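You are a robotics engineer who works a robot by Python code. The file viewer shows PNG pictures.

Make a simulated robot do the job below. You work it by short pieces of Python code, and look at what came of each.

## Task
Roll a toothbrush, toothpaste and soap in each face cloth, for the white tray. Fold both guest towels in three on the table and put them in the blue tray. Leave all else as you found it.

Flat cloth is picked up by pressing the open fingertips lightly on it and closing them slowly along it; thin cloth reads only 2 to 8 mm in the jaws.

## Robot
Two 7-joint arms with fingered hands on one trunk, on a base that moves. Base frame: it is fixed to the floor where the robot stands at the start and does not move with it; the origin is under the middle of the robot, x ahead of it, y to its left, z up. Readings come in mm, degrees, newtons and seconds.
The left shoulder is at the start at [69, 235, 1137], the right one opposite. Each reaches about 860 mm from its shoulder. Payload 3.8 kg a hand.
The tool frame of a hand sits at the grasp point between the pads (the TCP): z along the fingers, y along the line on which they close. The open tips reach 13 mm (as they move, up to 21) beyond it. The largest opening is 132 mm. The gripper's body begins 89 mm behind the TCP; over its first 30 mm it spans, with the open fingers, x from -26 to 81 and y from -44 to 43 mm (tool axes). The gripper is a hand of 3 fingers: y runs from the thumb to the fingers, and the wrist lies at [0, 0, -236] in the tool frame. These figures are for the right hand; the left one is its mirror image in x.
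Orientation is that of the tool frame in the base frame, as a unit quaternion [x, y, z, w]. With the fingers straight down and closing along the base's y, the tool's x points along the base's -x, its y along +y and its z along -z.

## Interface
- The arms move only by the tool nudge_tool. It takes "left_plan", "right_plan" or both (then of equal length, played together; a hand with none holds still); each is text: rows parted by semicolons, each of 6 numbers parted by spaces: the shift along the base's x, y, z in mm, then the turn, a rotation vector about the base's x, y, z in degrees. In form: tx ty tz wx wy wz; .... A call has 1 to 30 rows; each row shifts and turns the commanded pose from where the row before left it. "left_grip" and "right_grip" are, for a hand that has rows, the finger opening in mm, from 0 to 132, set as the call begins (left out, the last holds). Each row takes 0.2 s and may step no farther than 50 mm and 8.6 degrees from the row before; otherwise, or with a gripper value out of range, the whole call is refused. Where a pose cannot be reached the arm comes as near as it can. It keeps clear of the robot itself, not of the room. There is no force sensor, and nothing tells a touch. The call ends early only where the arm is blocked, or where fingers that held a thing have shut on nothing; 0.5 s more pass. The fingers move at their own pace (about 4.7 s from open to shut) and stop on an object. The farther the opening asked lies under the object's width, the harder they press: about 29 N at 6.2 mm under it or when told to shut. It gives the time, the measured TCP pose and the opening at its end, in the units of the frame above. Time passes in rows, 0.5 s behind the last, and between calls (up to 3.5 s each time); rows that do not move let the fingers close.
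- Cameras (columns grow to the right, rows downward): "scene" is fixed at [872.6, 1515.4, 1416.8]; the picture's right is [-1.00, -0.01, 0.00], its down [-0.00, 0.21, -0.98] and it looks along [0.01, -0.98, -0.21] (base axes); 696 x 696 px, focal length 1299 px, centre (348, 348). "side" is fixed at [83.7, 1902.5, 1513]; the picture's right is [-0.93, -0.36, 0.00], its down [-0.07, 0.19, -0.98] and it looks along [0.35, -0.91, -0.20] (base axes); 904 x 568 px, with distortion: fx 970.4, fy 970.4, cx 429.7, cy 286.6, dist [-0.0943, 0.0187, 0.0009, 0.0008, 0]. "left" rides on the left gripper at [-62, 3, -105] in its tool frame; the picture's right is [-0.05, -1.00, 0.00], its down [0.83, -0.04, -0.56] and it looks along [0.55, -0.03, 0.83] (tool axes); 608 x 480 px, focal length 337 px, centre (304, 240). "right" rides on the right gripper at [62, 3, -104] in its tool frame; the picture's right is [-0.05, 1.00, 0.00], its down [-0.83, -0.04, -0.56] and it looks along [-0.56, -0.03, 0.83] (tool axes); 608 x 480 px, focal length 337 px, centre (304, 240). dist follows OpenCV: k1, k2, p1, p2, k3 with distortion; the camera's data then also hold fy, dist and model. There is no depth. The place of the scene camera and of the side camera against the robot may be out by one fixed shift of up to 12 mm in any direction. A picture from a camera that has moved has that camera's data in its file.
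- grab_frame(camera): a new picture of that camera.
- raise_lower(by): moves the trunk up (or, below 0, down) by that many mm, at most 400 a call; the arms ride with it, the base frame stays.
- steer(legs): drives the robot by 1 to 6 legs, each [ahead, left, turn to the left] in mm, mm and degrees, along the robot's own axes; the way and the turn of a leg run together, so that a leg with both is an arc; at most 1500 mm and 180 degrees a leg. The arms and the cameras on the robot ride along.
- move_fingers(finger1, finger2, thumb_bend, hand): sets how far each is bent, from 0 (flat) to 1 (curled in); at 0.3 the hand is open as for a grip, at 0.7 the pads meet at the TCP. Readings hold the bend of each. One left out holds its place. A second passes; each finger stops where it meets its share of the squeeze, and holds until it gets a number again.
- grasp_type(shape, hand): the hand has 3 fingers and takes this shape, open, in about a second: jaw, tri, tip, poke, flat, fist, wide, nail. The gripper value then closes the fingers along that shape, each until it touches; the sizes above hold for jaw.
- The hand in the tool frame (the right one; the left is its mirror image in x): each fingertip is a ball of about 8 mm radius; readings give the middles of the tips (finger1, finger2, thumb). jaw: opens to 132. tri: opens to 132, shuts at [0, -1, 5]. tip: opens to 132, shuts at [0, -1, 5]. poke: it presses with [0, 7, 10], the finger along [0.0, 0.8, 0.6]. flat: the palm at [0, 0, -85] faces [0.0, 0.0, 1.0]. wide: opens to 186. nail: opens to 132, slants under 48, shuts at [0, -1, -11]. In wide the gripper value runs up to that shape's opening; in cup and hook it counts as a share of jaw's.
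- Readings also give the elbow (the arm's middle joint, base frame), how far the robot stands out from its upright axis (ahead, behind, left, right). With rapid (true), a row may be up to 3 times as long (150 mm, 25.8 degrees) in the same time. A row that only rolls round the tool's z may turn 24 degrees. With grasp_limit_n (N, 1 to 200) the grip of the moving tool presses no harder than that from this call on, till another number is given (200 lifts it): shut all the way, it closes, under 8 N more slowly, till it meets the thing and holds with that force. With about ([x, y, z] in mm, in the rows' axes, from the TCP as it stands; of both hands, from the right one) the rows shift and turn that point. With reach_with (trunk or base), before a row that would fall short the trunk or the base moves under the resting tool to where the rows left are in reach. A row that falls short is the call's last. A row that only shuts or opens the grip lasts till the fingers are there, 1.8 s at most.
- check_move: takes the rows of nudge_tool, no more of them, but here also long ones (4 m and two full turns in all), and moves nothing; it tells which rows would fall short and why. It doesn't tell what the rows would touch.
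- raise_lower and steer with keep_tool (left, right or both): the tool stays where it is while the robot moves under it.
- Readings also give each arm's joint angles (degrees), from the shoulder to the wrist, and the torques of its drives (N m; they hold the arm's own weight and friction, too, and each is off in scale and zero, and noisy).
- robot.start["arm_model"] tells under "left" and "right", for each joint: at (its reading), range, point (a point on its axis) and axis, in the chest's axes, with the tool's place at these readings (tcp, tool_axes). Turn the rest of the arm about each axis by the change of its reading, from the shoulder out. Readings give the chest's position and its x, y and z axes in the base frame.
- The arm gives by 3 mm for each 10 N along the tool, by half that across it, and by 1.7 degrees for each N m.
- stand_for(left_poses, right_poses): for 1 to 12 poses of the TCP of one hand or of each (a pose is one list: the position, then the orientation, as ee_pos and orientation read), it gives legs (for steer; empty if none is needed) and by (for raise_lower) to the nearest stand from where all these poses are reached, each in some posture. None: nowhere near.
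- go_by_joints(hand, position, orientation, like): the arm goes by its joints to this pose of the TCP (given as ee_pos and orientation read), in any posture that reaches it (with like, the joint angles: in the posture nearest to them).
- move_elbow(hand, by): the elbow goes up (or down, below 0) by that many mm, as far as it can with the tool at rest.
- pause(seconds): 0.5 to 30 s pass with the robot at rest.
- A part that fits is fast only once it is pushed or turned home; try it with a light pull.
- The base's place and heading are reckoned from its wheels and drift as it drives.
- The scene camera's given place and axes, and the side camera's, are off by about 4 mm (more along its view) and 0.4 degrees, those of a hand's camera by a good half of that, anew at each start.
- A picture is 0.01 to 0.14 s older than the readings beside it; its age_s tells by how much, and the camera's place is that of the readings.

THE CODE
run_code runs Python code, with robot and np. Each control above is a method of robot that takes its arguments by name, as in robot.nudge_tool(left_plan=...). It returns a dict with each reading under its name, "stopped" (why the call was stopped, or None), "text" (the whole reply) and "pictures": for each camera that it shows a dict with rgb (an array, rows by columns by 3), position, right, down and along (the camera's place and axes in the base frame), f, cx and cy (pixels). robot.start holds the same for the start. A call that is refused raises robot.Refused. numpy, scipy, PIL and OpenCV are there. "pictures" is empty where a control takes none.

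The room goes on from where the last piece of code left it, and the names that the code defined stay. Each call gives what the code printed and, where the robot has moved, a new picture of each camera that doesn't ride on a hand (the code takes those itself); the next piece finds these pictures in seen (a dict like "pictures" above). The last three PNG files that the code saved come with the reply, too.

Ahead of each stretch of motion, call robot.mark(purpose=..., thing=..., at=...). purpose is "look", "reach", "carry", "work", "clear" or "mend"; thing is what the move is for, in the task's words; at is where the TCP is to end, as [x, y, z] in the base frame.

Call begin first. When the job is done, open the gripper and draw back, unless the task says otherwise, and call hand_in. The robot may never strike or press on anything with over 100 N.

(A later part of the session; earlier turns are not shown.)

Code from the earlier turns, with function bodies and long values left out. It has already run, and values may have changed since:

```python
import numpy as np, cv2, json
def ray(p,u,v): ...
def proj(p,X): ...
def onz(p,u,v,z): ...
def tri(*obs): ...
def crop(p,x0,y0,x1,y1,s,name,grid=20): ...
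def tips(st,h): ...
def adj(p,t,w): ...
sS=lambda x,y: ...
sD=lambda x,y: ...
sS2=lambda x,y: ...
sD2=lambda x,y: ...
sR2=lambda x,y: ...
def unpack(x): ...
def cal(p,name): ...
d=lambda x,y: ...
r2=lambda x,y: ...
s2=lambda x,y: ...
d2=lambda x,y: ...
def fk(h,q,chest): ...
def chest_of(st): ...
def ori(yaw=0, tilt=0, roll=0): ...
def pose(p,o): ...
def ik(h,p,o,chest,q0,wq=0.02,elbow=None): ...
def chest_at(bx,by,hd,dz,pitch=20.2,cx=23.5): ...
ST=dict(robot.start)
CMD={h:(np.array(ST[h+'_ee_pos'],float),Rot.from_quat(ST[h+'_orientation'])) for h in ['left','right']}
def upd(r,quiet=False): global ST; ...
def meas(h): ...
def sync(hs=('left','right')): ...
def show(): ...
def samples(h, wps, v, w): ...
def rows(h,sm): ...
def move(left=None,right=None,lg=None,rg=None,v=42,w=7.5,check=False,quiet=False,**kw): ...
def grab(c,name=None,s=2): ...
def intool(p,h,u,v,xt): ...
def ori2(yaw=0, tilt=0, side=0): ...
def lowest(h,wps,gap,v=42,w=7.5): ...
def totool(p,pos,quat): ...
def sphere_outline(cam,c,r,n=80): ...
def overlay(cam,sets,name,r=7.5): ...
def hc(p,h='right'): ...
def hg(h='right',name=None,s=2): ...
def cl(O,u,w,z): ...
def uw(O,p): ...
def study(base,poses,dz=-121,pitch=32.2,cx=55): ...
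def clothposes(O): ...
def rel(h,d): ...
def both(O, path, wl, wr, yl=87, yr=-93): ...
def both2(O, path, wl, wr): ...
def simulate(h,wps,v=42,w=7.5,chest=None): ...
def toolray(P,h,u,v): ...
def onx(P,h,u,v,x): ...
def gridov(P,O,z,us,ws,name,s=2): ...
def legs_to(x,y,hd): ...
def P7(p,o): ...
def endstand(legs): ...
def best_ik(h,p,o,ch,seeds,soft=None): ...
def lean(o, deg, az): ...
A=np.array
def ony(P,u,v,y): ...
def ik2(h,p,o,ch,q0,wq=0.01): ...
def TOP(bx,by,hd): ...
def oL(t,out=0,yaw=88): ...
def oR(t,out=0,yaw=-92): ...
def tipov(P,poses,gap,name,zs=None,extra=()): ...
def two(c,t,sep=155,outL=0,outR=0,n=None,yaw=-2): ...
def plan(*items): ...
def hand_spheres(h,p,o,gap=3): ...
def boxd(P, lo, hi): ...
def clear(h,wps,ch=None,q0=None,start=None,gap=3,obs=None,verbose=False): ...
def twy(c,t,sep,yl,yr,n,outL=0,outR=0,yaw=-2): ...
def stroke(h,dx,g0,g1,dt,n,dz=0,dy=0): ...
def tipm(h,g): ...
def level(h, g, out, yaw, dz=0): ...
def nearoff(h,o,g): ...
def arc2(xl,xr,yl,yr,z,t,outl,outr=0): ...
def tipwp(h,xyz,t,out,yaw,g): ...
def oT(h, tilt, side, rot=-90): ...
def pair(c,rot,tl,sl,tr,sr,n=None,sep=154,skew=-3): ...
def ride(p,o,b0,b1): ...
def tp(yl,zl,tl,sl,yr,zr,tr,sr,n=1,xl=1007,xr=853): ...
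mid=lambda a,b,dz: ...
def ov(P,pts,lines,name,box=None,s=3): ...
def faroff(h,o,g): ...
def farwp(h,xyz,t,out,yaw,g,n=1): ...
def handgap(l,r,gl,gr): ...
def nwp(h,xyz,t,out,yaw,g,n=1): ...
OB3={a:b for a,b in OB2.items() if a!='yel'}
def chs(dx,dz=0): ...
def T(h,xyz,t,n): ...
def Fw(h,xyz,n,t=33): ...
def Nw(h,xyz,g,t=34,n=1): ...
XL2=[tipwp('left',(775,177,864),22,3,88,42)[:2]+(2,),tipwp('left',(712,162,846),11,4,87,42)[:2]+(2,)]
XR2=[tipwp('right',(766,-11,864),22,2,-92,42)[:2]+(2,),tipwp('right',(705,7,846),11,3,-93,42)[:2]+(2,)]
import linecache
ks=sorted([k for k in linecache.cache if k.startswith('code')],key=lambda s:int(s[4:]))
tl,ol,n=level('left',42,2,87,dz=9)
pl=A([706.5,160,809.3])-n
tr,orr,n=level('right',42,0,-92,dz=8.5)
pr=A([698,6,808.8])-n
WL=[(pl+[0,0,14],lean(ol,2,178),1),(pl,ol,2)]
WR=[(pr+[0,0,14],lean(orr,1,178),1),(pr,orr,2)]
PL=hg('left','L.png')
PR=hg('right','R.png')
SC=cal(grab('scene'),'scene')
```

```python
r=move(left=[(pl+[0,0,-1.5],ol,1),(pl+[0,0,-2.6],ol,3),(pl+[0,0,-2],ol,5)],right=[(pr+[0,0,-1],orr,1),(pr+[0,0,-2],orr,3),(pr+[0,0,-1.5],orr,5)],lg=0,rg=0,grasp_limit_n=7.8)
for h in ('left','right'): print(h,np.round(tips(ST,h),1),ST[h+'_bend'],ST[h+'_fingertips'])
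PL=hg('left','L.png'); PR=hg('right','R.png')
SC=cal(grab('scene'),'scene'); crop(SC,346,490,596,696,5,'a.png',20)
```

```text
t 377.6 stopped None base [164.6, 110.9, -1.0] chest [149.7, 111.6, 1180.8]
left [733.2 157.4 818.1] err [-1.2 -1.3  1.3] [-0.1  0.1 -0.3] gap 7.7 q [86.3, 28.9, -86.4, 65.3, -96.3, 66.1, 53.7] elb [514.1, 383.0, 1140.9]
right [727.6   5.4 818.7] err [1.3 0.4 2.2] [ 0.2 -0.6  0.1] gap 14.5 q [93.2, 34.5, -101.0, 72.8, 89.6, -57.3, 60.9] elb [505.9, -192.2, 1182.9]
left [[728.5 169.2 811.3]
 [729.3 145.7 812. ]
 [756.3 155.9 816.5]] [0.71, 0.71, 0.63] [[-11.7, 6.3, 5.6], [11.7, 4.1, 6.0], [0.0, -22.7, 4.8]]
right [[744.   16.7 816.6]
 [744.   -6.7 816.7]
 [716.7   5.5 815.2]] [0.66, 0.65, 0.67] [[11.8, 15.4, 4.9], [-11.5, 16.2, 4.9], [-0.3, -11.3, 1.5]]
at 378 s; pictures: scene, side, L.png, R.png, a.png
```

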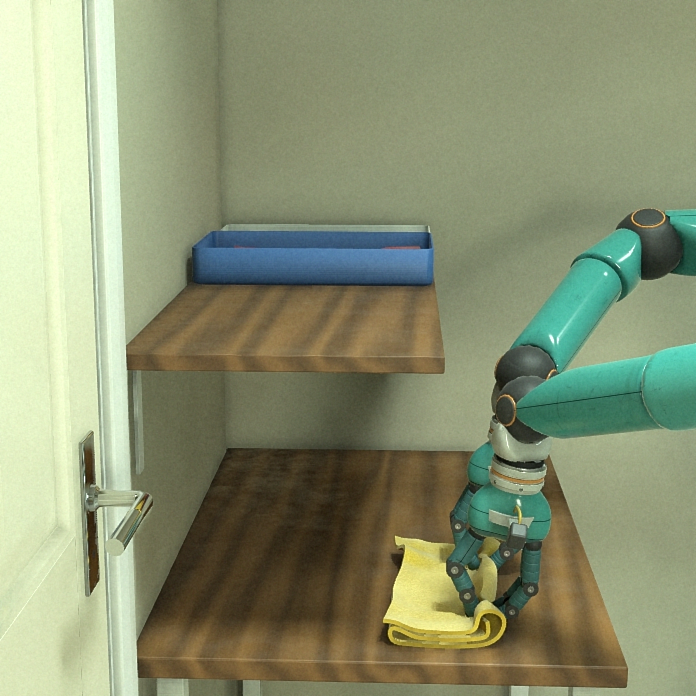

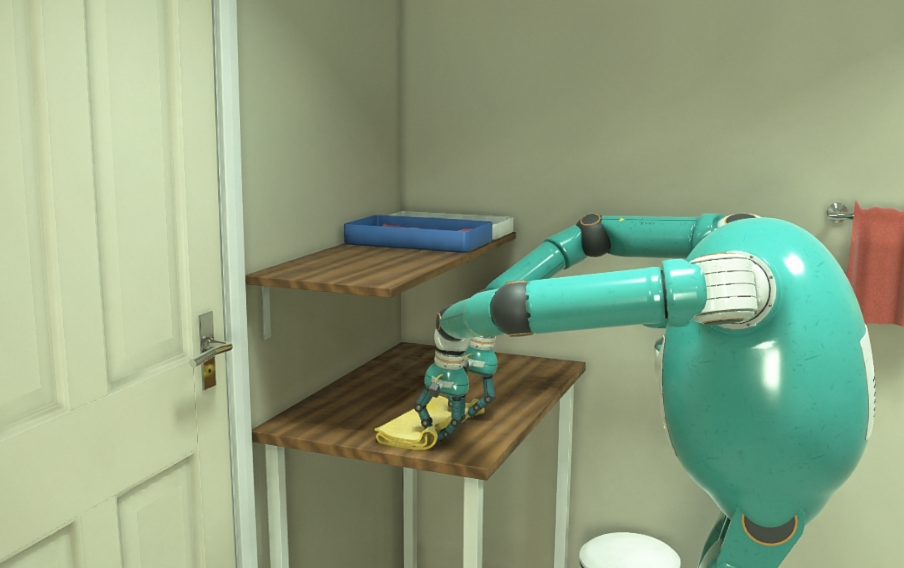

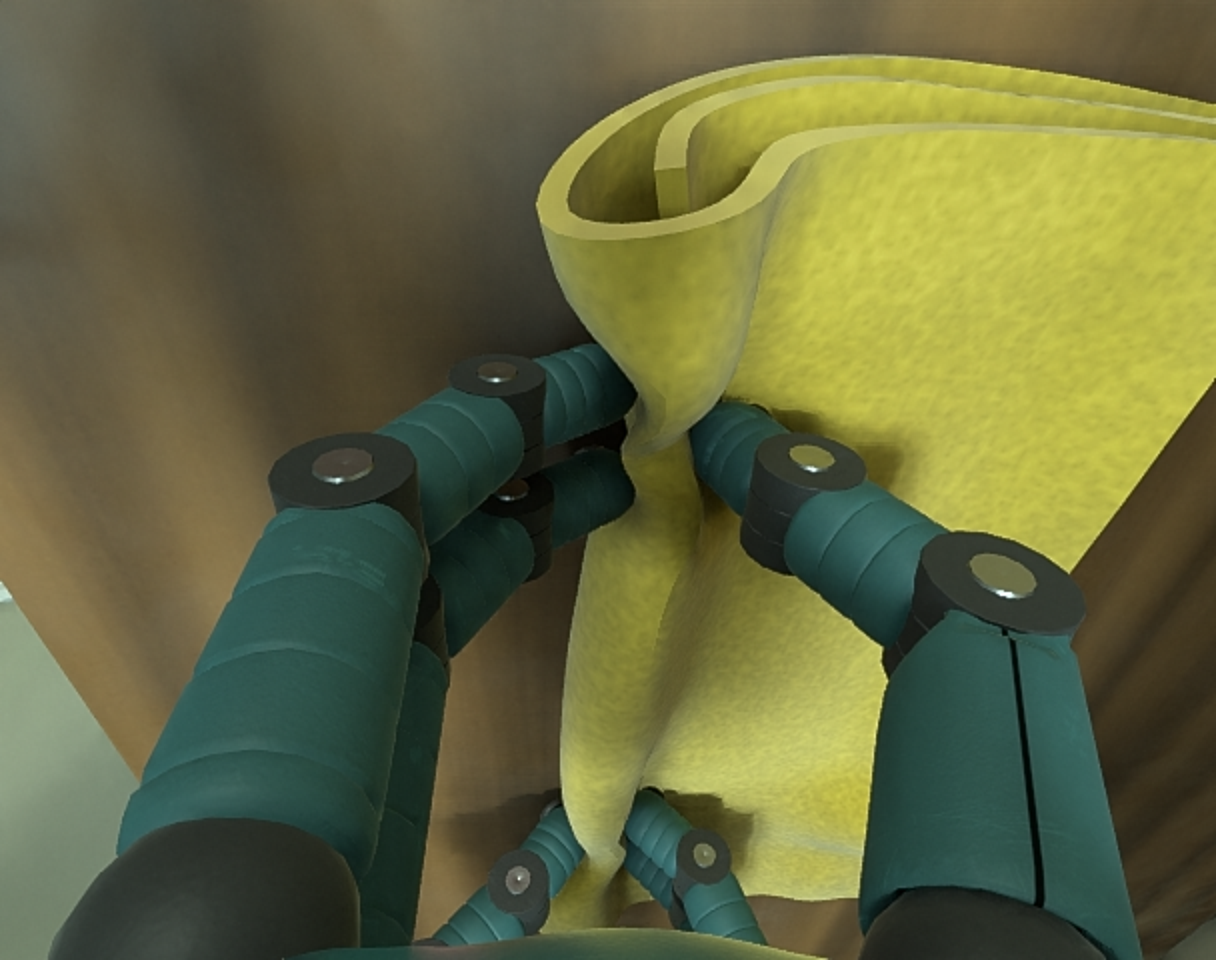

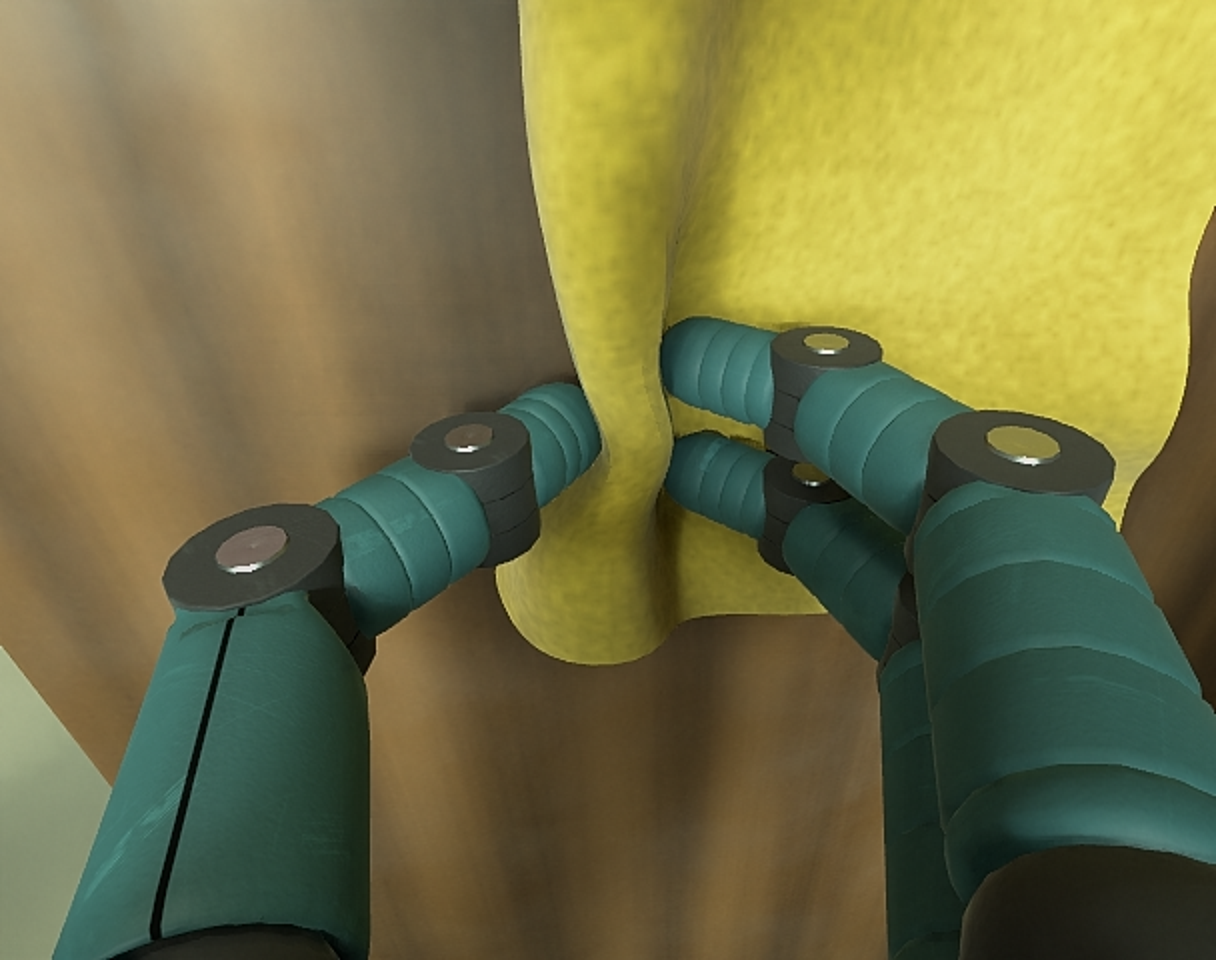

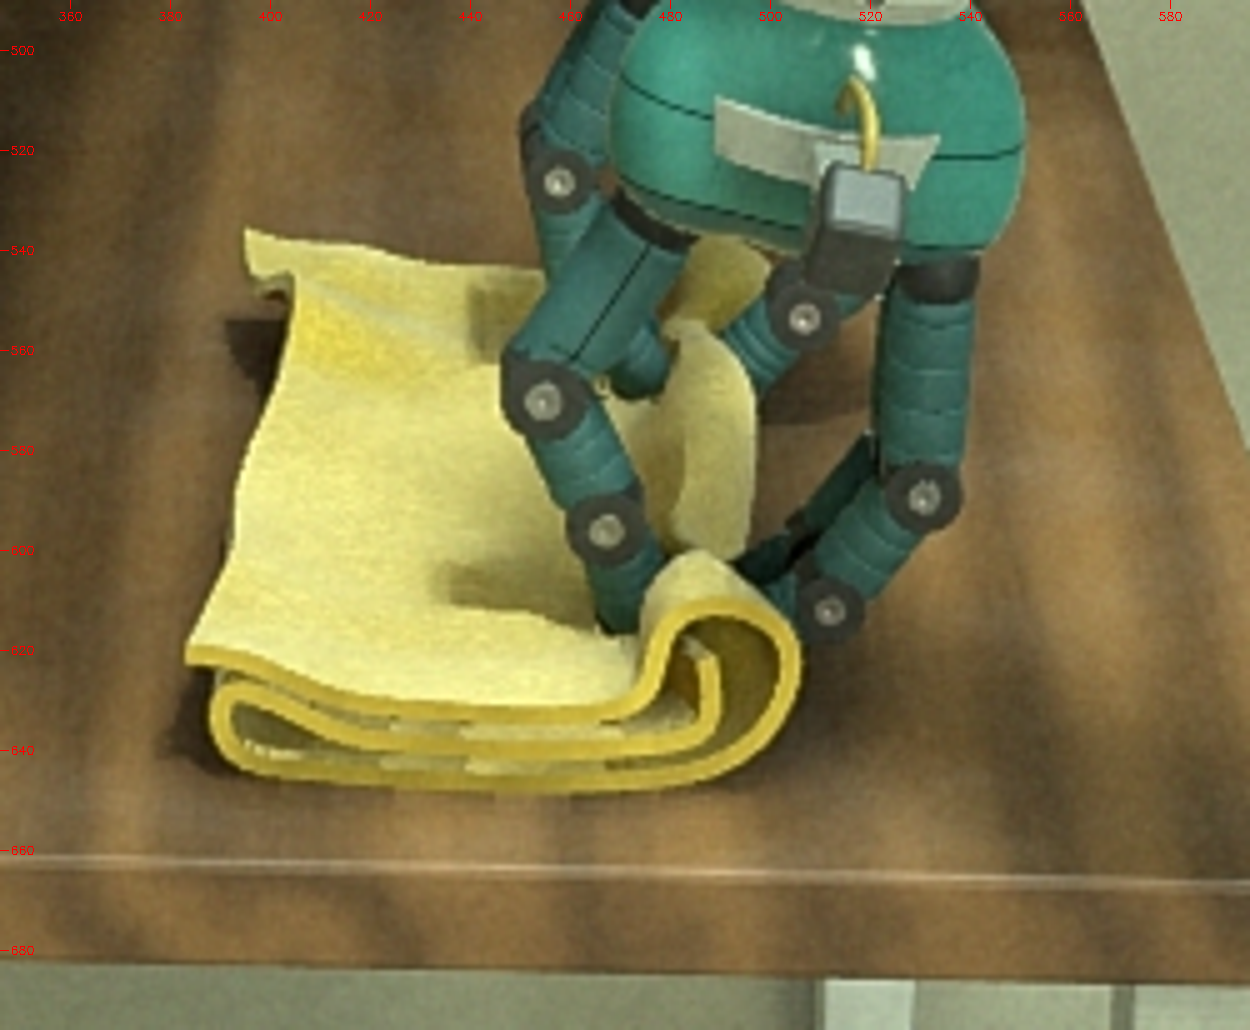

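```python
c0=(CMD['left'][0]+CMD['right'][0])/2; print(c0)
YL1=plan(pair((731,82,834),0,9,-2,10,0,1),pair((735,82,862),0,10,-2,10,0,1),pair((738,82,900),0,11,-2,11,0,1),pair((732,82,942),0,12,-2,12,0,1),pair((722,81,985),0,13,-2,13,0,1))
YL2=plan(pair((704,79,1075),-1,17,-1,17,1,2),pair((690,76,1205),-5,25,1,24,3,3),pair((680,72,1300),-10,33,4,31,6,3),pair((678,70,1358),-14,39,7,35,9,2))
ql=clear('left',YL1['left']+YL2['left'],obs=OB3,gap=10);qr=clear('right',YL1['right']+YL2['right'],obs=OB3,gap=10)
b0=ST['robot x, y, heading'];b1=(328,108,-35);ch=TOP(*b1)
sL=ride(*YL2['left'][-1][:2],b0,b1);sR=ride(*YL2['right'][-1][:2],b0,b1);print(sL[0],sR[0])
YE1=plan(pair((800,-220,1358),-68,44,14,37,18,3),pair((872,-225,1357),-82,48,20,39,24,3),pair((930,-228,1355),-88.6,50,24,40,27,2))
dz=17
YD=plan(tp(-262,1312+dz,50,27,-262,1318+dz,41,26,2),tp(-290,1280+dz,50,30,-295,1288+dz,42,23,2),tp(-308,1252+dz,50,31,-316,1262+dz,42,21,2),tp(-314,1243+dz,50,31,-323,1252+dz,42,20),tp(-300,1231+dz,47,30,-305,1238+dz,39,19),tp(-277,1215+dz,41,29,-279,1219+dz,35,18),tp(-256,1197+dz,35,27,-254,1199+dz,30,16),tp(-242,1183+dz,29,26,-236,1183+dz,25,15),tp(-232,1180+dz,22,31,-226,1178+dz,17,15,2))
clear('left',YE1['left']+YD['left'],ch=ch,q0=ql,start=sL,obs=OB3,gap=12);clear('right',YE1['right']+YD['right'],ch=ch,q0=qr,start=sR,obs=OB3,gap=12)
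print(legs_to(*b1))
```

```text
[730.4  81.9 816.6]
  l [735. 159. 834.] step 17/0.9 e 0.0 m 48 [ 88.  30. -86.  68. -97.  67.  55.] el [ 514.  389. 1152.] {'table': 18}
  l [739. 159. 862.] step 28/1.0 e 0.0 m 47 [ 90.  32. -85.  70. -96.  68.  56.] el [ 516.  394. 1168.] {}
  l [742. 159. 900.] step 38/1.0 e 0.0 m 44 [ 93.  34. -84.  72. -95.  71.  57.] el [ 516.  400. 1189.] {}
  l [736. 159. 942.] step 42/1.0 e 0.0 m 41 [ 96.  37. -83.  77. -94.  74.  59.] el [ 514.  409. 1213.] {}
  l [726. 158. 985.] step 44/1.0 e 0.0 m 38 [100.  40. -81.  81. -92.  77.  61.] el [ 510.  418. 1237.] {}
  l [ 709.  156. 1075.] step 46/2.1 e 0.0 m 32 [107.  44. -78.  87. -89.  83.  64.] el [ 498.  426. 1287.] {'shelf': 43}
  l [ 701.  152. 1205.] step 43/2.9 e 0.0 m 25 [119.  46. -74.  86. -87.  90.  59.] el [ 474.  422. 1349.] {}
  l [ 697.  147. 1300.] step 32/3.0 e 0.0 m 22 [127.  46. -71.  81. -88.  93.  53.] el [ 453.  411. 1389.] {}
  l [ 701.  144. 1358.] step 29/3.4 e 0.0 m 22 [132.  45. -71.  76. -91.  93.  48.] el [ 440.  401. 1410.] {}
  r [727.   5. 834.] step 18/0.4 e 0.0 m 46 [  95.   36. -101.   74.   90.  -59.   61.] el [ 505. -195. 1193.] {'table': 18}
  r [731.   5. 862.] step 28/0.0 e 0.0 m 48 [ 97.  37. -99.  75.  92. -61.  60.] el [ 504. -198. 1209.] {}
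  r [734.   5. 900.] step 38/1.0 e 0.0 m 49 [100.  39. -98.  77.  94. -63.  60.] el [ 501. -204. 1231.] {}
  r [728.   5. 942.] step 42/1.0 e 0.0 m 49 [104.  42. -97.  82.  95. -66.  62.] el [ 495. -213. 1257.] {}
  r [718.   4. 985.] step 44/1.0 e 0.0 m 46 [108.  45. -96.  86.  96. -69.  63.] el [ 485. -224. 1283.] {}
  r [ 699.    2. 1075.] step 46/2.1 e 0.0 m 41 [116.  52. -93.  93.  99. -74.  67.] el [ 460. -243. 1331.] {}
  r [ 679.   -0. 1205.] step 44/2.6 e 0.0 m 33 [128.  57. -88.  94. 102. -82.  69.] el [ 423. -251. 1386.] {}
  r [ 663.   -3. 1300.] step 32/2.7 e 0.0 m 27 [136.  58. -86.  91. 103. -88.  72.] el [ 393. -250. 1421.] {}
  r [ 655.   -4. 1358.] step 29/2.6 e 0.0 m 24 [141.  58. -84.  87. 103. -91.  72.] el [ 378. -243. 1439.] {}
[ 790.6 -164.5 1358. ] [ 670.9 -261.5 1358. ]
  l [ 873. -195. 1358.] step 29/5.6 e 0.0 m 35 [125.  46. -69.  66. -93.  80.  21.] el [ 740.  195. 1381.] {}
  l [ 949. -218. 1357.] step 26/3.7 e 0.0 m 45 [120.  42. -66.  48. -91.  70.  -5.] el [ 745.  172. 1358.] {}
  l [1007. -230. 1355.] step 30/2.4 e 2.6 m 9 [123.  28. -69.  11. -79.  66. -34.] el [ 706.  104. 1356.] {}
  l [1007. -262. 1329.] step 21/1.5 e 3.3 m 9 [122.  25. -81.  11. -72.  60. -30.] el [ 700.   86. 1341.] {}
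  l [1007. -290. 1297.] step 21/1.5 e 3.4 m 9 [121.  21. -87.  11. -71.  54. -26.] el [ 694.   69. 1322.] {}
  l [1007. -308. 1269.] step 17/0.5 e 4.5 m 9 [119.  19. -89.  11. -71.  50. -23.] el [ 692.   59. 1306.] {}
  l [1007. -314. 1260.] step 11/0.0 e 5.7 m 9 [118.  18. -90.  11. -71.  49. -23.] el [ 691.   56. 1301.] {}
  l [1007. -300. 1248.] step 18/3.1 e 2.0 m 9 [118.  19. -90.  11. -71.  52. -25.] el [ 695.   60. 1301.] {}
  l [1007. -277. 1232.] step 28/6.0 e 0.0 m 16 [118.  23. -92.  18. -72.  56. -24.] el [ 709.   77. 1308.] {}
  l [1007. -256. 1214.] step 28/6.3 e 0.0 m 16 [117.  24. -92.  18. -72.  62. -28.] el [ 713.   80. 1307.] {'tl': 39}
  l [1007. -242. 1200.] step 20/6.0 e 2.6 m 9 [117.  20. -92.  11. -72.  67. -33.] el [ 702.   65. 1299.] {'tl': 25}
  l [1007. -232. 1197.] step 5/4.4 e 2.5 m 9 [118.  18. -93.  11. -80.  70. -31.] el [ 692.   56. 1299.] {'shelf': 43, 'tl': 21}
  r [ 727. -245. 1358.] step 20/5.5 e 0.0 m 26 [142.  47. -88.  78.  97. -89.  89.] el [ 356. -265. 1446.] {}
  r [ 795. -232. 1357.] step 23/3.8 e 0.0 m 27 [141.  31. -92.  59.  93. -88.  95.] el [ 418. -206. 1435.] {}
  r [ 853. -226. 1355.] step 29/2.7 e 0.0 m 25 [139.  12. -93.  27.  91. -87.  86.] el [ 478. -129. 1393.] {}
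  r [ 853. -262. 1335.] step 21/0.7 e 0.0 m 30 [137.  17. -95.  34.  90. -85.  88.] el [ 474. -160. 1391.] {}
  r [ 853. -295. 1305.] step 22/1.6 e 0.0 m 31 [133.  18. -97.  35.  88. -84.  88.] el [ 478. -176. 1378.] {}
  r [ 853. -316. 1279.] step 17/1.0 e 0.0 m 32 [131.  19. -98.  36.  88. -83.  88.] el [ 482. -187. 1366.] {}
  r [ 853. -323. 1269.] step 12/1.0 e 0.0 m 32 [130.  19. -99.  35.  87. -83.  88.] el [ 484. -189. 1361.] {}
  r [ 853. -305. 1255.] step 23/3.1 e 0.0 m 30 [129.  18. -97.  35.  89. -85.  90.] el [ 488. -184. 1357.] {}
  r [ 853. -279. 1236.] step 32/4.1 e 0.0 m 29 [129.  16. -96.  36.  91. -86.  93.] el [ 492. -180. 1353.] {}
  r [ 853. -254. 1216.] step 32/5.3 e 0.0 m 27 [128.  14. -94.  32.  94. -88.  94.] el [ 500. -168. 1343.] {}
  r [ 853. -236. 1200.] step 24/5.1 e 0.0 m 26 [127.  12. -92.  31.  97. -89.  95.] el [ 504. -166. 1336.] {'tl': 28}
  r [ 853. -226. 1195.] step 6/4.0 e 0.0 m 24 [126.  12. -88.  26. 100. -90.  93.] el [ 505. -168. 1331.] {'tl': 24}
[[158.61583739096358, 48.44296574803455, -34.0]]
at 378 s; pictures: none, as the robot has not moved
```

```python
b1=(333,84,-35);ch=TOP(*b1)
sL=ride(*YL2['left'][-1][:2],b0,b1);sR=ride(*YL2['right'][-1][:2],b0,b1);print(sL[0],sR[0])
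clear('left',YE1['left']+YD['left'],ch=ch,q0=ql,start=sL,obs=OB3,gap=12);clear('right',YE1['right']+YD['right'],ch=ch,q0=qr,start=sR,obs=OB3,gap=12)
robot.mark(purpose="carry",thing="folded yellow guest towel, to the blue tray",at=[1007,-232,1197])
r=move(**YL1)
print(ST['left_fingertips'],ST['right_fingertips'])
PL=hg('left','L.png'); PR=hg('right','R.png')
SC=cal(grab('scene'),'scene'); crop(SC,400,400,640,696,4,'a.png',20)
```

```text
[ 795.6 -188.5 1358. ] [ 675.9 -285.5 1358. ]
  l [ 873. -195. 1358.] step 26/5.6 e 0.0 m 34 [124.  51. -69.  73. -93.  81.  23.] el [ 752.  196. 1381.] {}
  l [ 949. -218. 1357.] step 26/3.7 e 0.0 m 44 [119.  48. -66.  57. -91.  71.  -1.] el [ 762.  178. 1357.] {}
  l [1007. -230. 1355.] step 30/2.4 e 0.0 m 32 [118.  40. -63.  34. -88.  67. -22.] el [ 752.  137. 1347.] {}
  l [1007. -262. 1329.] step 21/1.5 e 0.0 m 33 [117.  36. -66.  35. -91.  62. -17.] el [ 748.  118. 1335.] {}
  l [1007. -290. 1297.] step 21/1.5 e 0.0 m 34 [115.  33. -69.  36. -96.  57. -11.] el [ 746.  102. 1320.] {}
  l [1007. -308. 1269.] step 17/0.5 e 0.0 m 33 [113.  31. -70.  35. -98.  54.  -9.] el [ 744.   90. 1307.] {}
  l [1007. -314. 1260.] step 11/0.0 e 0.0 m 32 [113.  30. -71.  34. -98.  53.  -9.] el [ 742.   85. 1302.] {}
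  l [1007. -300. 1248.] step 18/3.1 e 0.0 m 36 [112.  32. -71.  38. -98.  56.  -9.] el [ 751.   97. 1301.] {}
  l [1007. -277. 1232.] step 28/6.0 e 0.0 m 39 [112.  34. -72.  41. -97.  61. -12.] el [ 756.  107. 1302.] {}
  l [1007. -256. 1214.] step 28/6.3 e 0.0 m 39 [112.  35. -72.  41. -95.  66. -16.] el [ 759.  111. 1301.] {'tl': 39}
  l [1007. -242. 1200.] step 20/6.0 e 0.0 m 35 [112.  33. -73.  37. -94.  71. -20.] el [ 754.  102. 1302.] {'tl': 25}
  l [1007. -232. 1197.] step 5/4.4 e 0.0 m 36 [114.  32. -78.  38. -98.  74. -18.] el [ 746.   93. 1307.] {'shelf': 43, 'tl': 21}
  r [ 727. -245. 1358.] step 22/5.5 e 0.0 m 25 [143.  46. -88.  80.  98. -90.  92.] el [ 361. -281. 1452.] {}
  r [ 795. -232. 1357.] step 23/3.8 e 0.0 m 26 [143.  30. -91.  61.  94. -89.  98.] el [ 422. -221. 1440.] {}
  r [ 853. -226. 1355.] step 29/2.7 e 0.0 m 26 [141.  13. -93.  31.  92. -89.  90.] el [ 478. -149. 1401.] {}
  r [ 853. -262. 1335.] step 21/0.7 e 0.0 m 29 [138.  18. -95.  38.  90. -86.  92.] el [ 474. -180. 1399.] {}
  r [ 853. -295. 1305.] step 22/1.6 e 0.0 m 29 [135.  19. -97.  40.  89. -86.  92.] el [ 478. -197. 1386.] {}
  r [ 853. -316. 1279.] step 17/1.0 e 0.0 m 30 [133.  20. -98.  41.  88. -85.  93.] el [ 482. -209. 1376.] {}
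  r [ 853. -323. 1269.] step 12/1.0 e 0.0 m 30 [132.  20. -99.  41.  88. -85.  93.] el [ 484. -211. 1371.] {}
  r [ 853. -305. 1255.] step 23/3.1 e 0.0 m 29 [131.  18. -98.  40.  90. -86.  95.] el [ 488. -206. 1366.] {}
  r [ 853. -279. 1236.] step 32/4.1 e 0.0 m 28 [131.  17. -96.  41.  92. -87.  97.] el [ 493. -201. 1361.] {}
  r [ 853. -254. 1216.] step 32/5.3 e 0.0 m 26 [129.  14. -94.  37.  95. -89.  98.] el [ 501. -191. 1351.] {}
  r [ 853. -236. 1200.] step 24/5.1 e 0.0 m 25 [128.  13. -92.  36.  97. -90. 100.] el [ 505. -190. 1344.] {'tl': 28}
  r [ 853. -226. 1195.] step 6/4.0 e 0.0 m 25 [127.  14. -89.  34. 101. -90.  99.] el [ 505. -197. 1340.] {'tl': 24}
t 379.6 stopped None base [164.6, 110.9, -1.0] chest [151.4, 111.6, 1180.8]
left [726.  157.6 984.6] err [-0.  -0.3 -0.4] [ 0.2 -0.1 -0. ] gap 6.5 q [100.3, 40.0, -82.1, 81.8, -91.6, 76.3, 61.4] elb [510.1, 417.0, 1241.1]
right [718.4   3.7 984.8] err [ 0.4 -0.4 -0.2] [-0.1  0.   0.1] gap 13.4 q [109.0, 45.4, -97.3, 86.3, 96.8, -68.1, 63.2] elb [485.0, -222.0, 1287.1]
[[-11.8, 3.0, 5.0], [12.0, 2.4, 4.5], [0.0, -20.2, 3.7]] [[12.6, 13.0, 4.4], [-12.1, 12.4, 4.1], [-0.3, -11.3, 1.5]]
at 382 s; pictures: scene, side, L.png, R.png, a.png
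```

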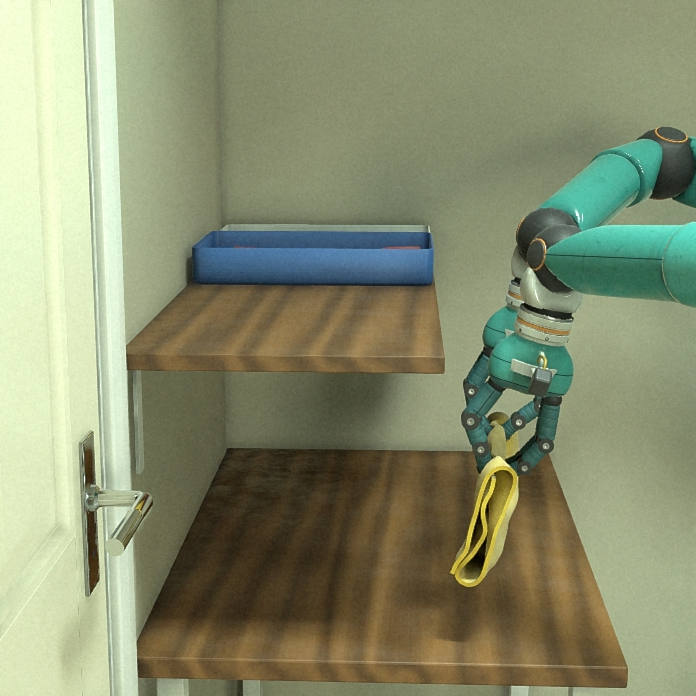

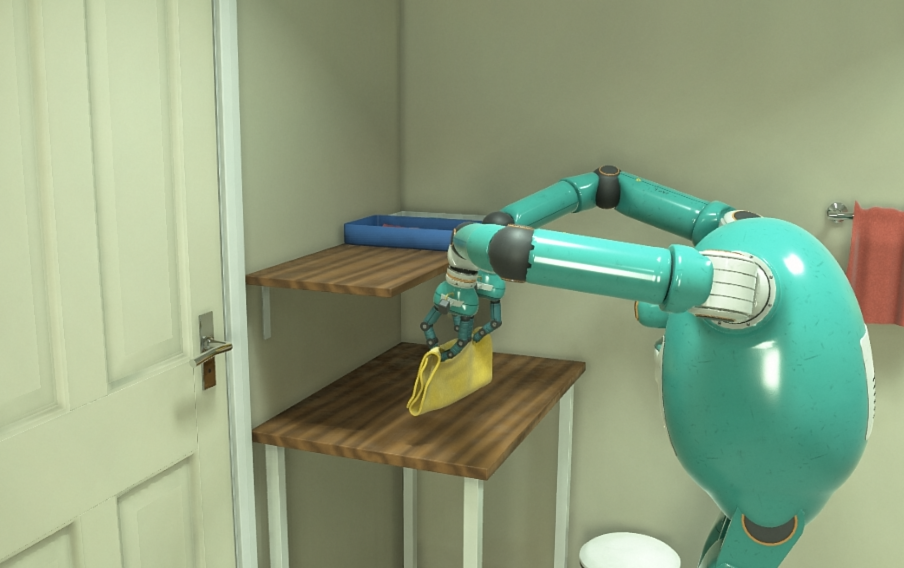

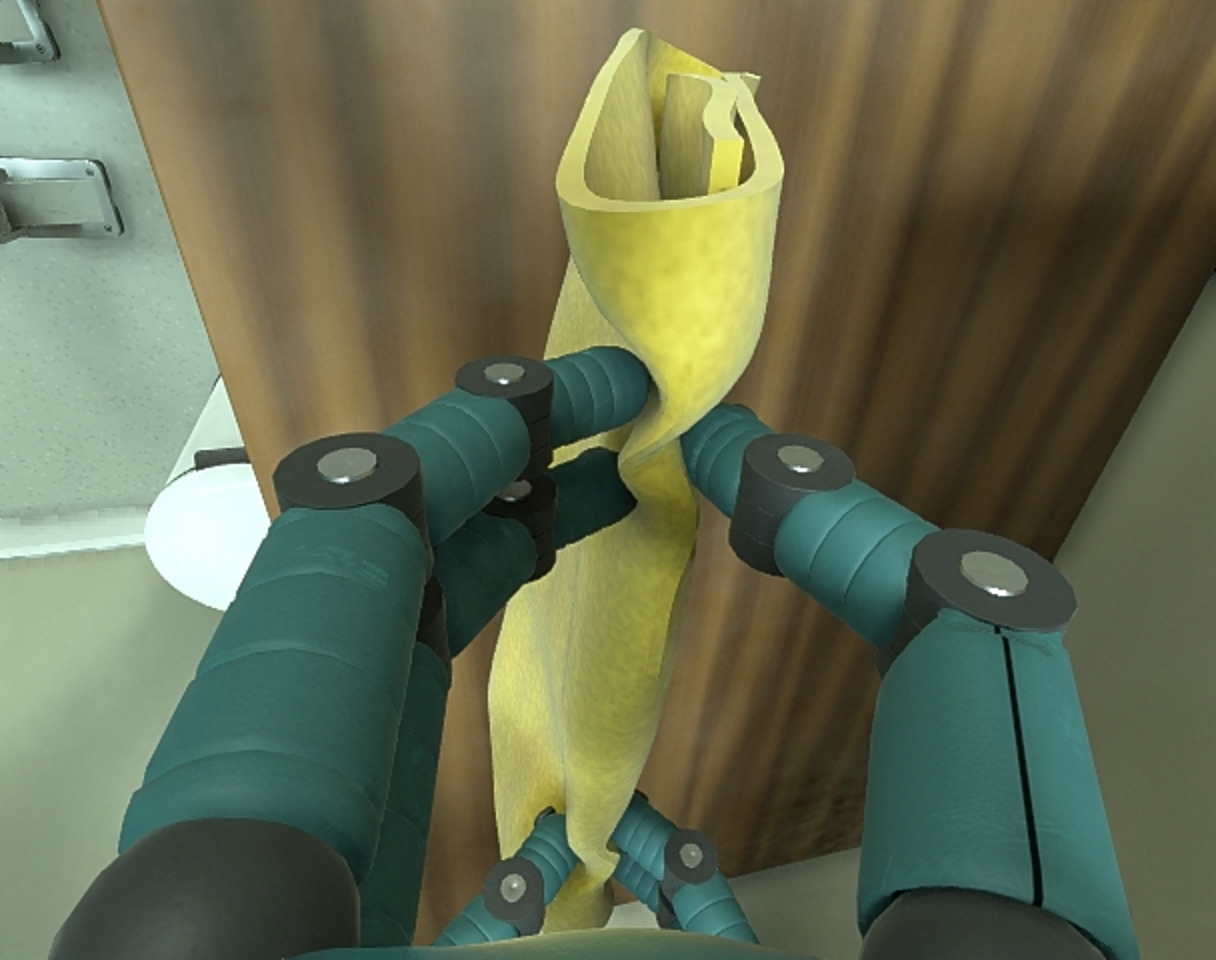

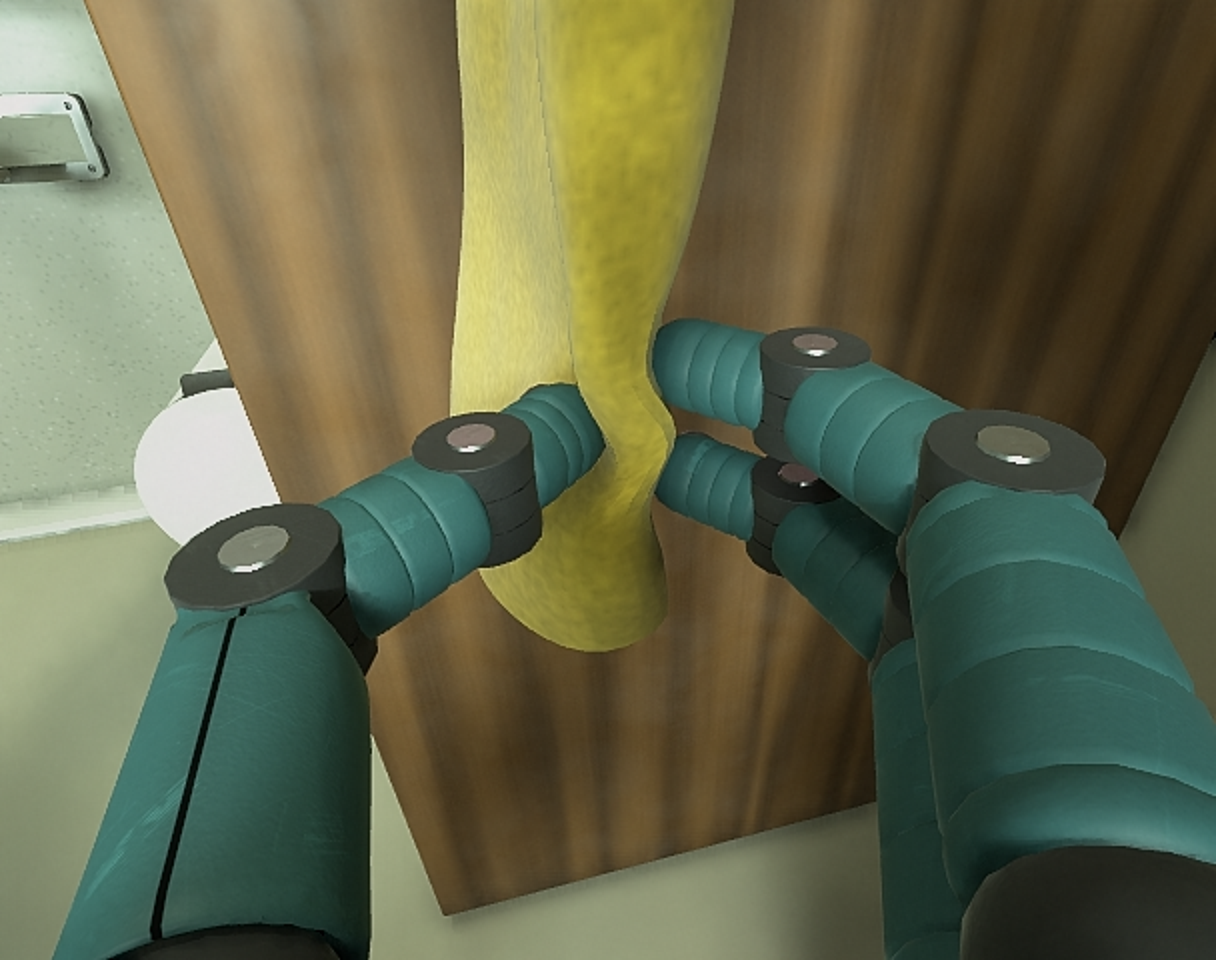

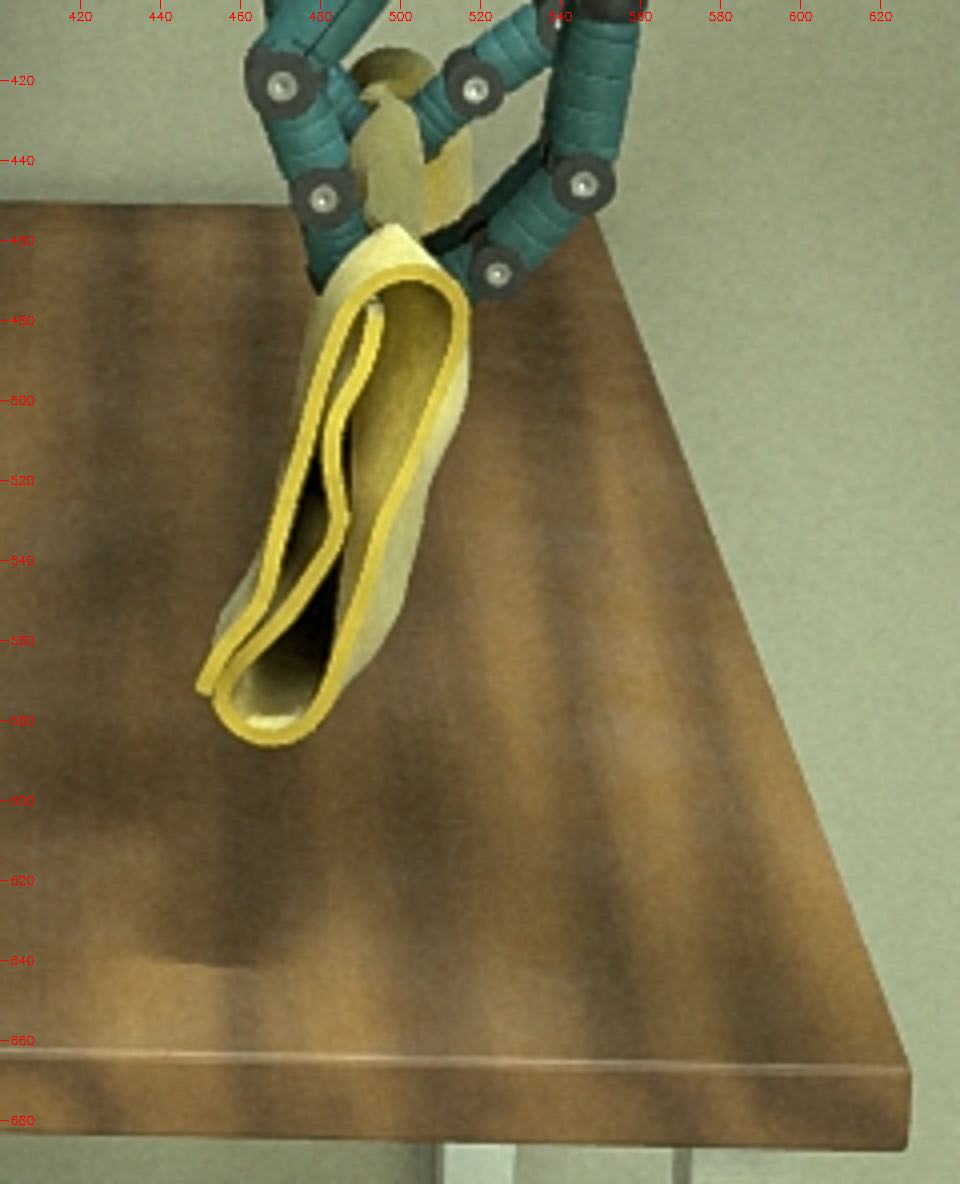

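```python
r=move(**YL2)
print(ST['left_fingertips'],ST['right_fingertips'])
if not r['stopped'] and ST['left_finger_gap']>3 and ST['right_finger_gap']>6:
    r=robot.steer(legs=legs_to(333,84,-35)); print(r['stopped']); upd(r); sync()
print(ST['left_fingertips'],ST['right_fingertips'])
PL=hg('left','L.png'); PR=hg('right','R.png')
```

```text
t 384.8 stopped None base [164.4, 110.9, -1.0] chest [149.1, 111.5, 1181.2]
left [ 699.2  143.5 1358. ] err [-1.3 -0.1  0. ] [ 0.1 -0.   0.1] gap 6.3 q [132.0, 45.4, -71.4, 76.7, -90.1, 93.2, 48.0] elb [438.1, 401.1, 1412.1]
right [ 655.1   -3.3 1358.3] err [-0.4  0.3  0.3] [ 0.2 -0.4  0.1] gap 13.3 q [141.8, 58.0, -85.5, 87.3, 103.3, -89.6, 72.1] elb [375.8, -243.1, 1440.9]
[[-11.8, 3.0, 5.0], [12.0, 2.4, 4.5], [0.0, -20.2, 3.7]] [[12.6, 13.0, 4.4], [-12.1, 12.4, 4.1], [-0.3, -11.3, 1.5]]
stopped in leg 1: the robot was blocked (the scanner: something stands in the base's way); the commanded pose is now the measured one
t 390.8 stopped stopped in leg 1: the robot was blocked (the scanner: something stands in the base's way); the commanded pose is now the measured one base [286.3, 95.9, -25.3] chest [276.5, 106.7, 1180.9]
left [ 790.5  -90.9 1357.7] err [  90.  -234.5   -0.3] [  0.    0.  -24.1] gap 6.1 q [132.0, 45.4, -71.3, 76.7, -90.1, 93.2, 48.0] elb [658.9, 252.1, 1411.2]
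right [ 690.1 -206.6 1358.1] err [  34.6 -203.     0.1] [  0.    0.  -24.2] gap 13.3 q [141.8, 57.9, -85.5, 86.9, 103.4, -89.8, 71.8] elb [336.0, -308.9, 1441.1]
[[-11.8, 3.0, 5.0], [12.0, 2.4, 4.5], [0.0, -20.2, 3.7]] [[12.6, 13.0, 4.4], [-12.1, 12.4, 4.1], [-0.3, -11.3, 1.5]]
at 391 s; pictures: scene, side, L.png, R.png
```

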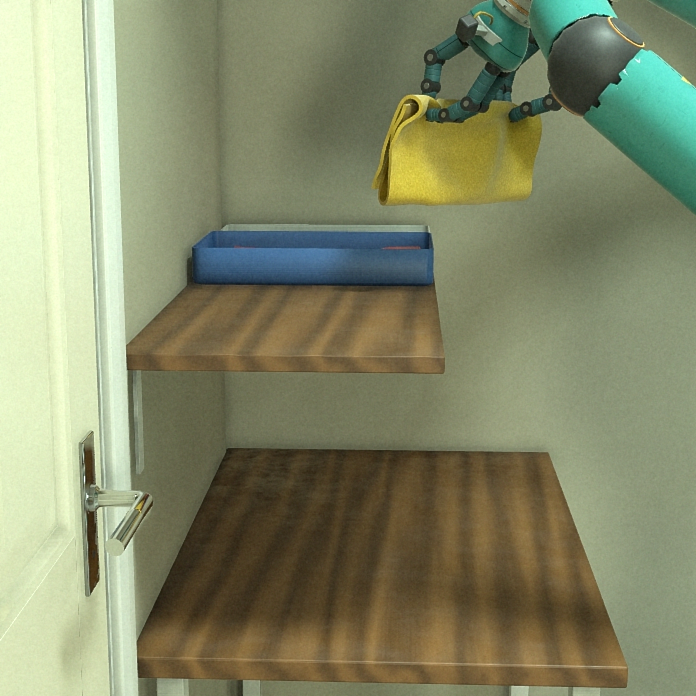

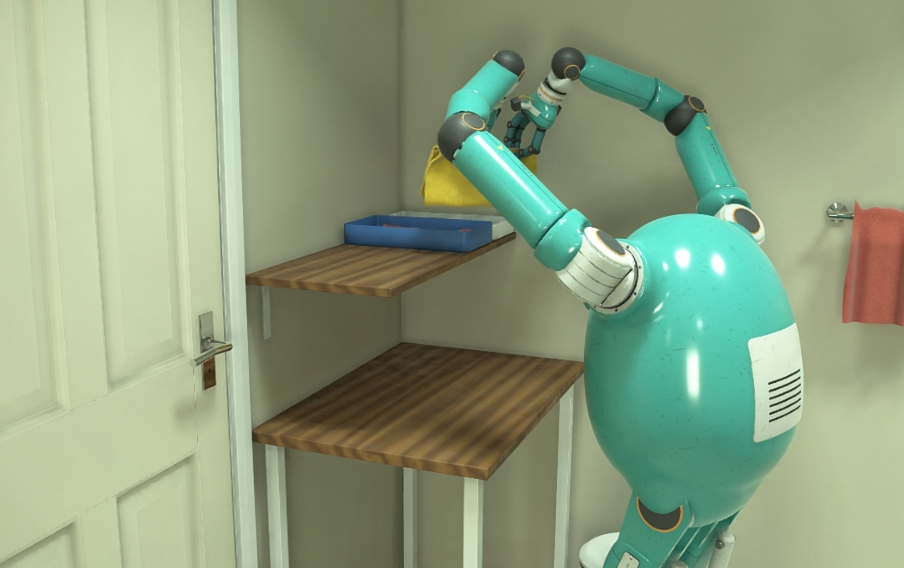

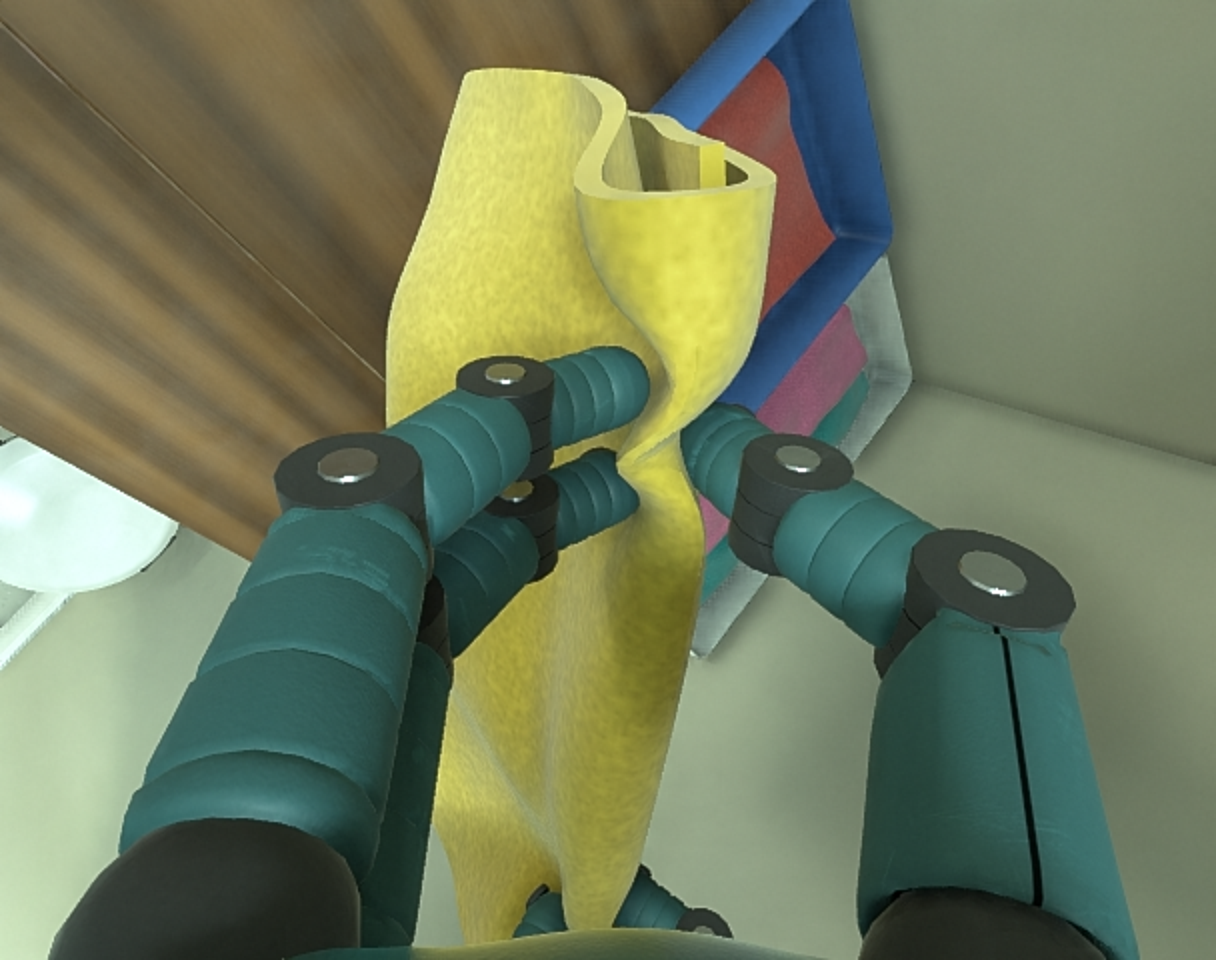

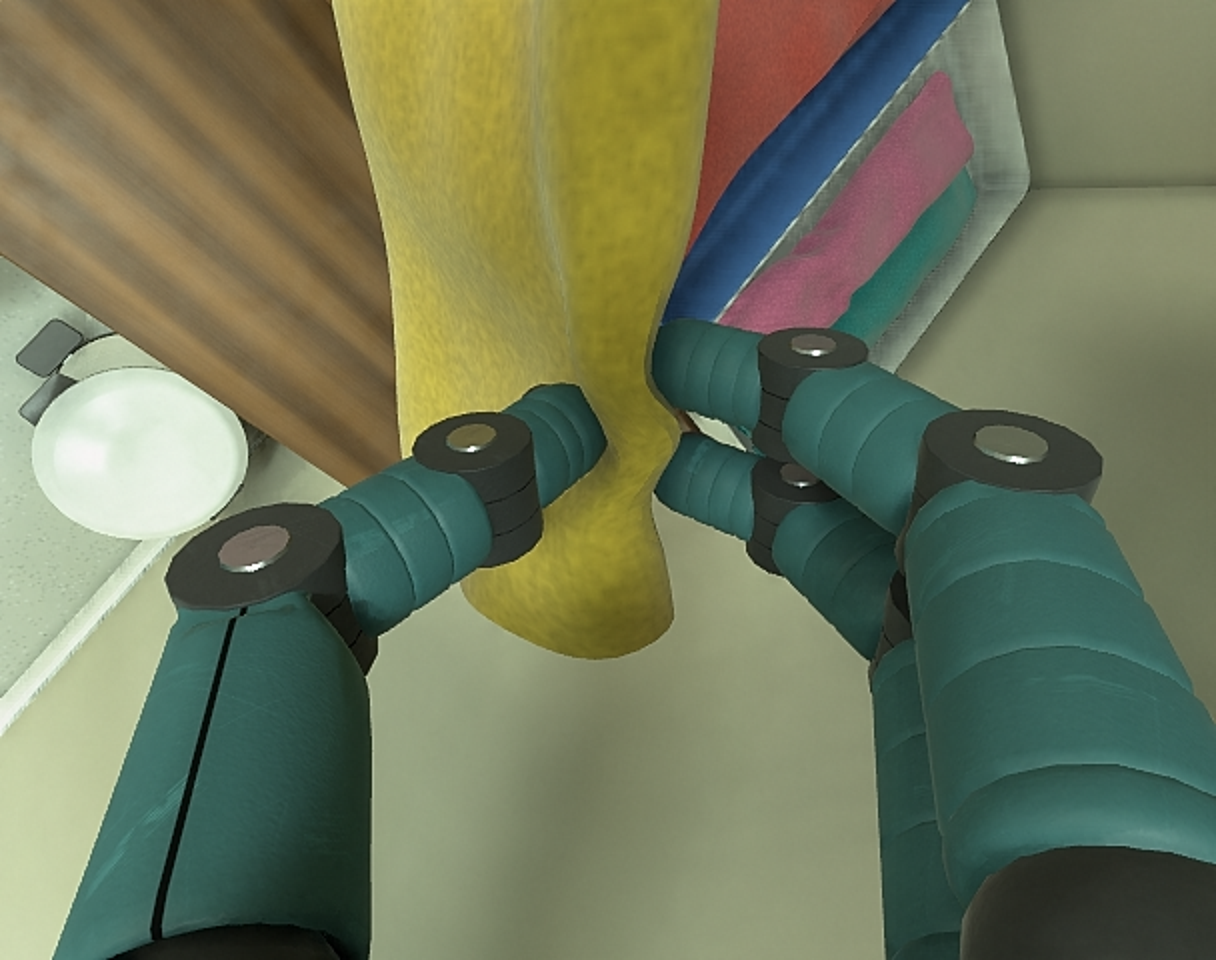

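```python
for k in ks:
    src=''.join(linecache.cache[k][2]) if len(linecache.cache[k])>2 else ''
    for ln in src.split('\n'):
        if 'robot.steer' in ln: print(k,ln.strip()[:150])
print('pedal',np.round(onz(PR,25,172,25)),np.round(onz(PR,25,160,25)),'bin top',np.round(onz(PR,70,227,290)),np.round(onz(PR,70,184,290)))
qL=A([113.,30,-71,34,-98,53,-9]);qR=A([132.,20,-99,41,88,-85,93])
for b in [(286.3,95.9,-25.3),(336,112,-25),(336,112,-30),(336,112,-35)]:
    ch=TOP(*b); out=[]
    for h,x,q0,pts in (('left',1007,qL,[(-230,1355,50),(-314,1260,50),(-242,1200,29),(-232,1197,22)]),('right',853,qR,[(-226,1355,40),(-323,1269,42),(-226,1195,17)])):
        row=[]
        for y,z,t in pts:
            s_=None
            for side in range(10,66,2):
                q,e,m,el,wr=ik2(h,A([x,y,z]),oT(h,t,side,-88.6),ch,q0)
                if e<0.5 and m>16: s_=side;break
            row.append(s_)
        out.append(row)
    print(b,out)
```

```text
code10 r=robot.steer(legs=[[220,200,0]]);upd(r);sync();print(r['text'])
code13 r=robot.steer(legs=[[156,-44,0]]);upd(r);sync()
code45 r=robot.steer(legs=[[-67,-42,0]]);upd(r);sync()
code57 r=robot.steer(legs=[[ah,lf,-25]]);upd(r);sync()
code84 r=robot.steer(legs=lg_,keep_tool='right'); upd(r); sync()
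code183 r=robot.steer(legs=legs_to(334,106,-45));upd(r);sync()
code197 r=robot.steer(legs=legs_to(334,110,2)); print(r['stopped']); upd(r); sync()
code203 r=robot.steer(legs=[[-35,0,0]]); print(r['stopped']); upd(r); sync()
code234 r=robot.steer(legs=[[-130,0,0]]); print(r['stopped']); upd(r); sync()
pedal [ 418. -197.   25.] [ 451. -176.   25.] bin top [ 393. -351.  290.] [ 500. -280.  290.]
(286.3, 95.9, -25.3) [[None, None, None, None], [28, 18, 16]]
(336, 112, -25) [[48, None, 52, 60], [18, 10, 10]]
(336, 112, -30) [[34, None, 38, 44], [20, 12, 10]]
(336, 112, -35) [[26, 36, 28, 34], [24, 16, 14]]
at 391 s; pictures: none, as the robot has not moved
```

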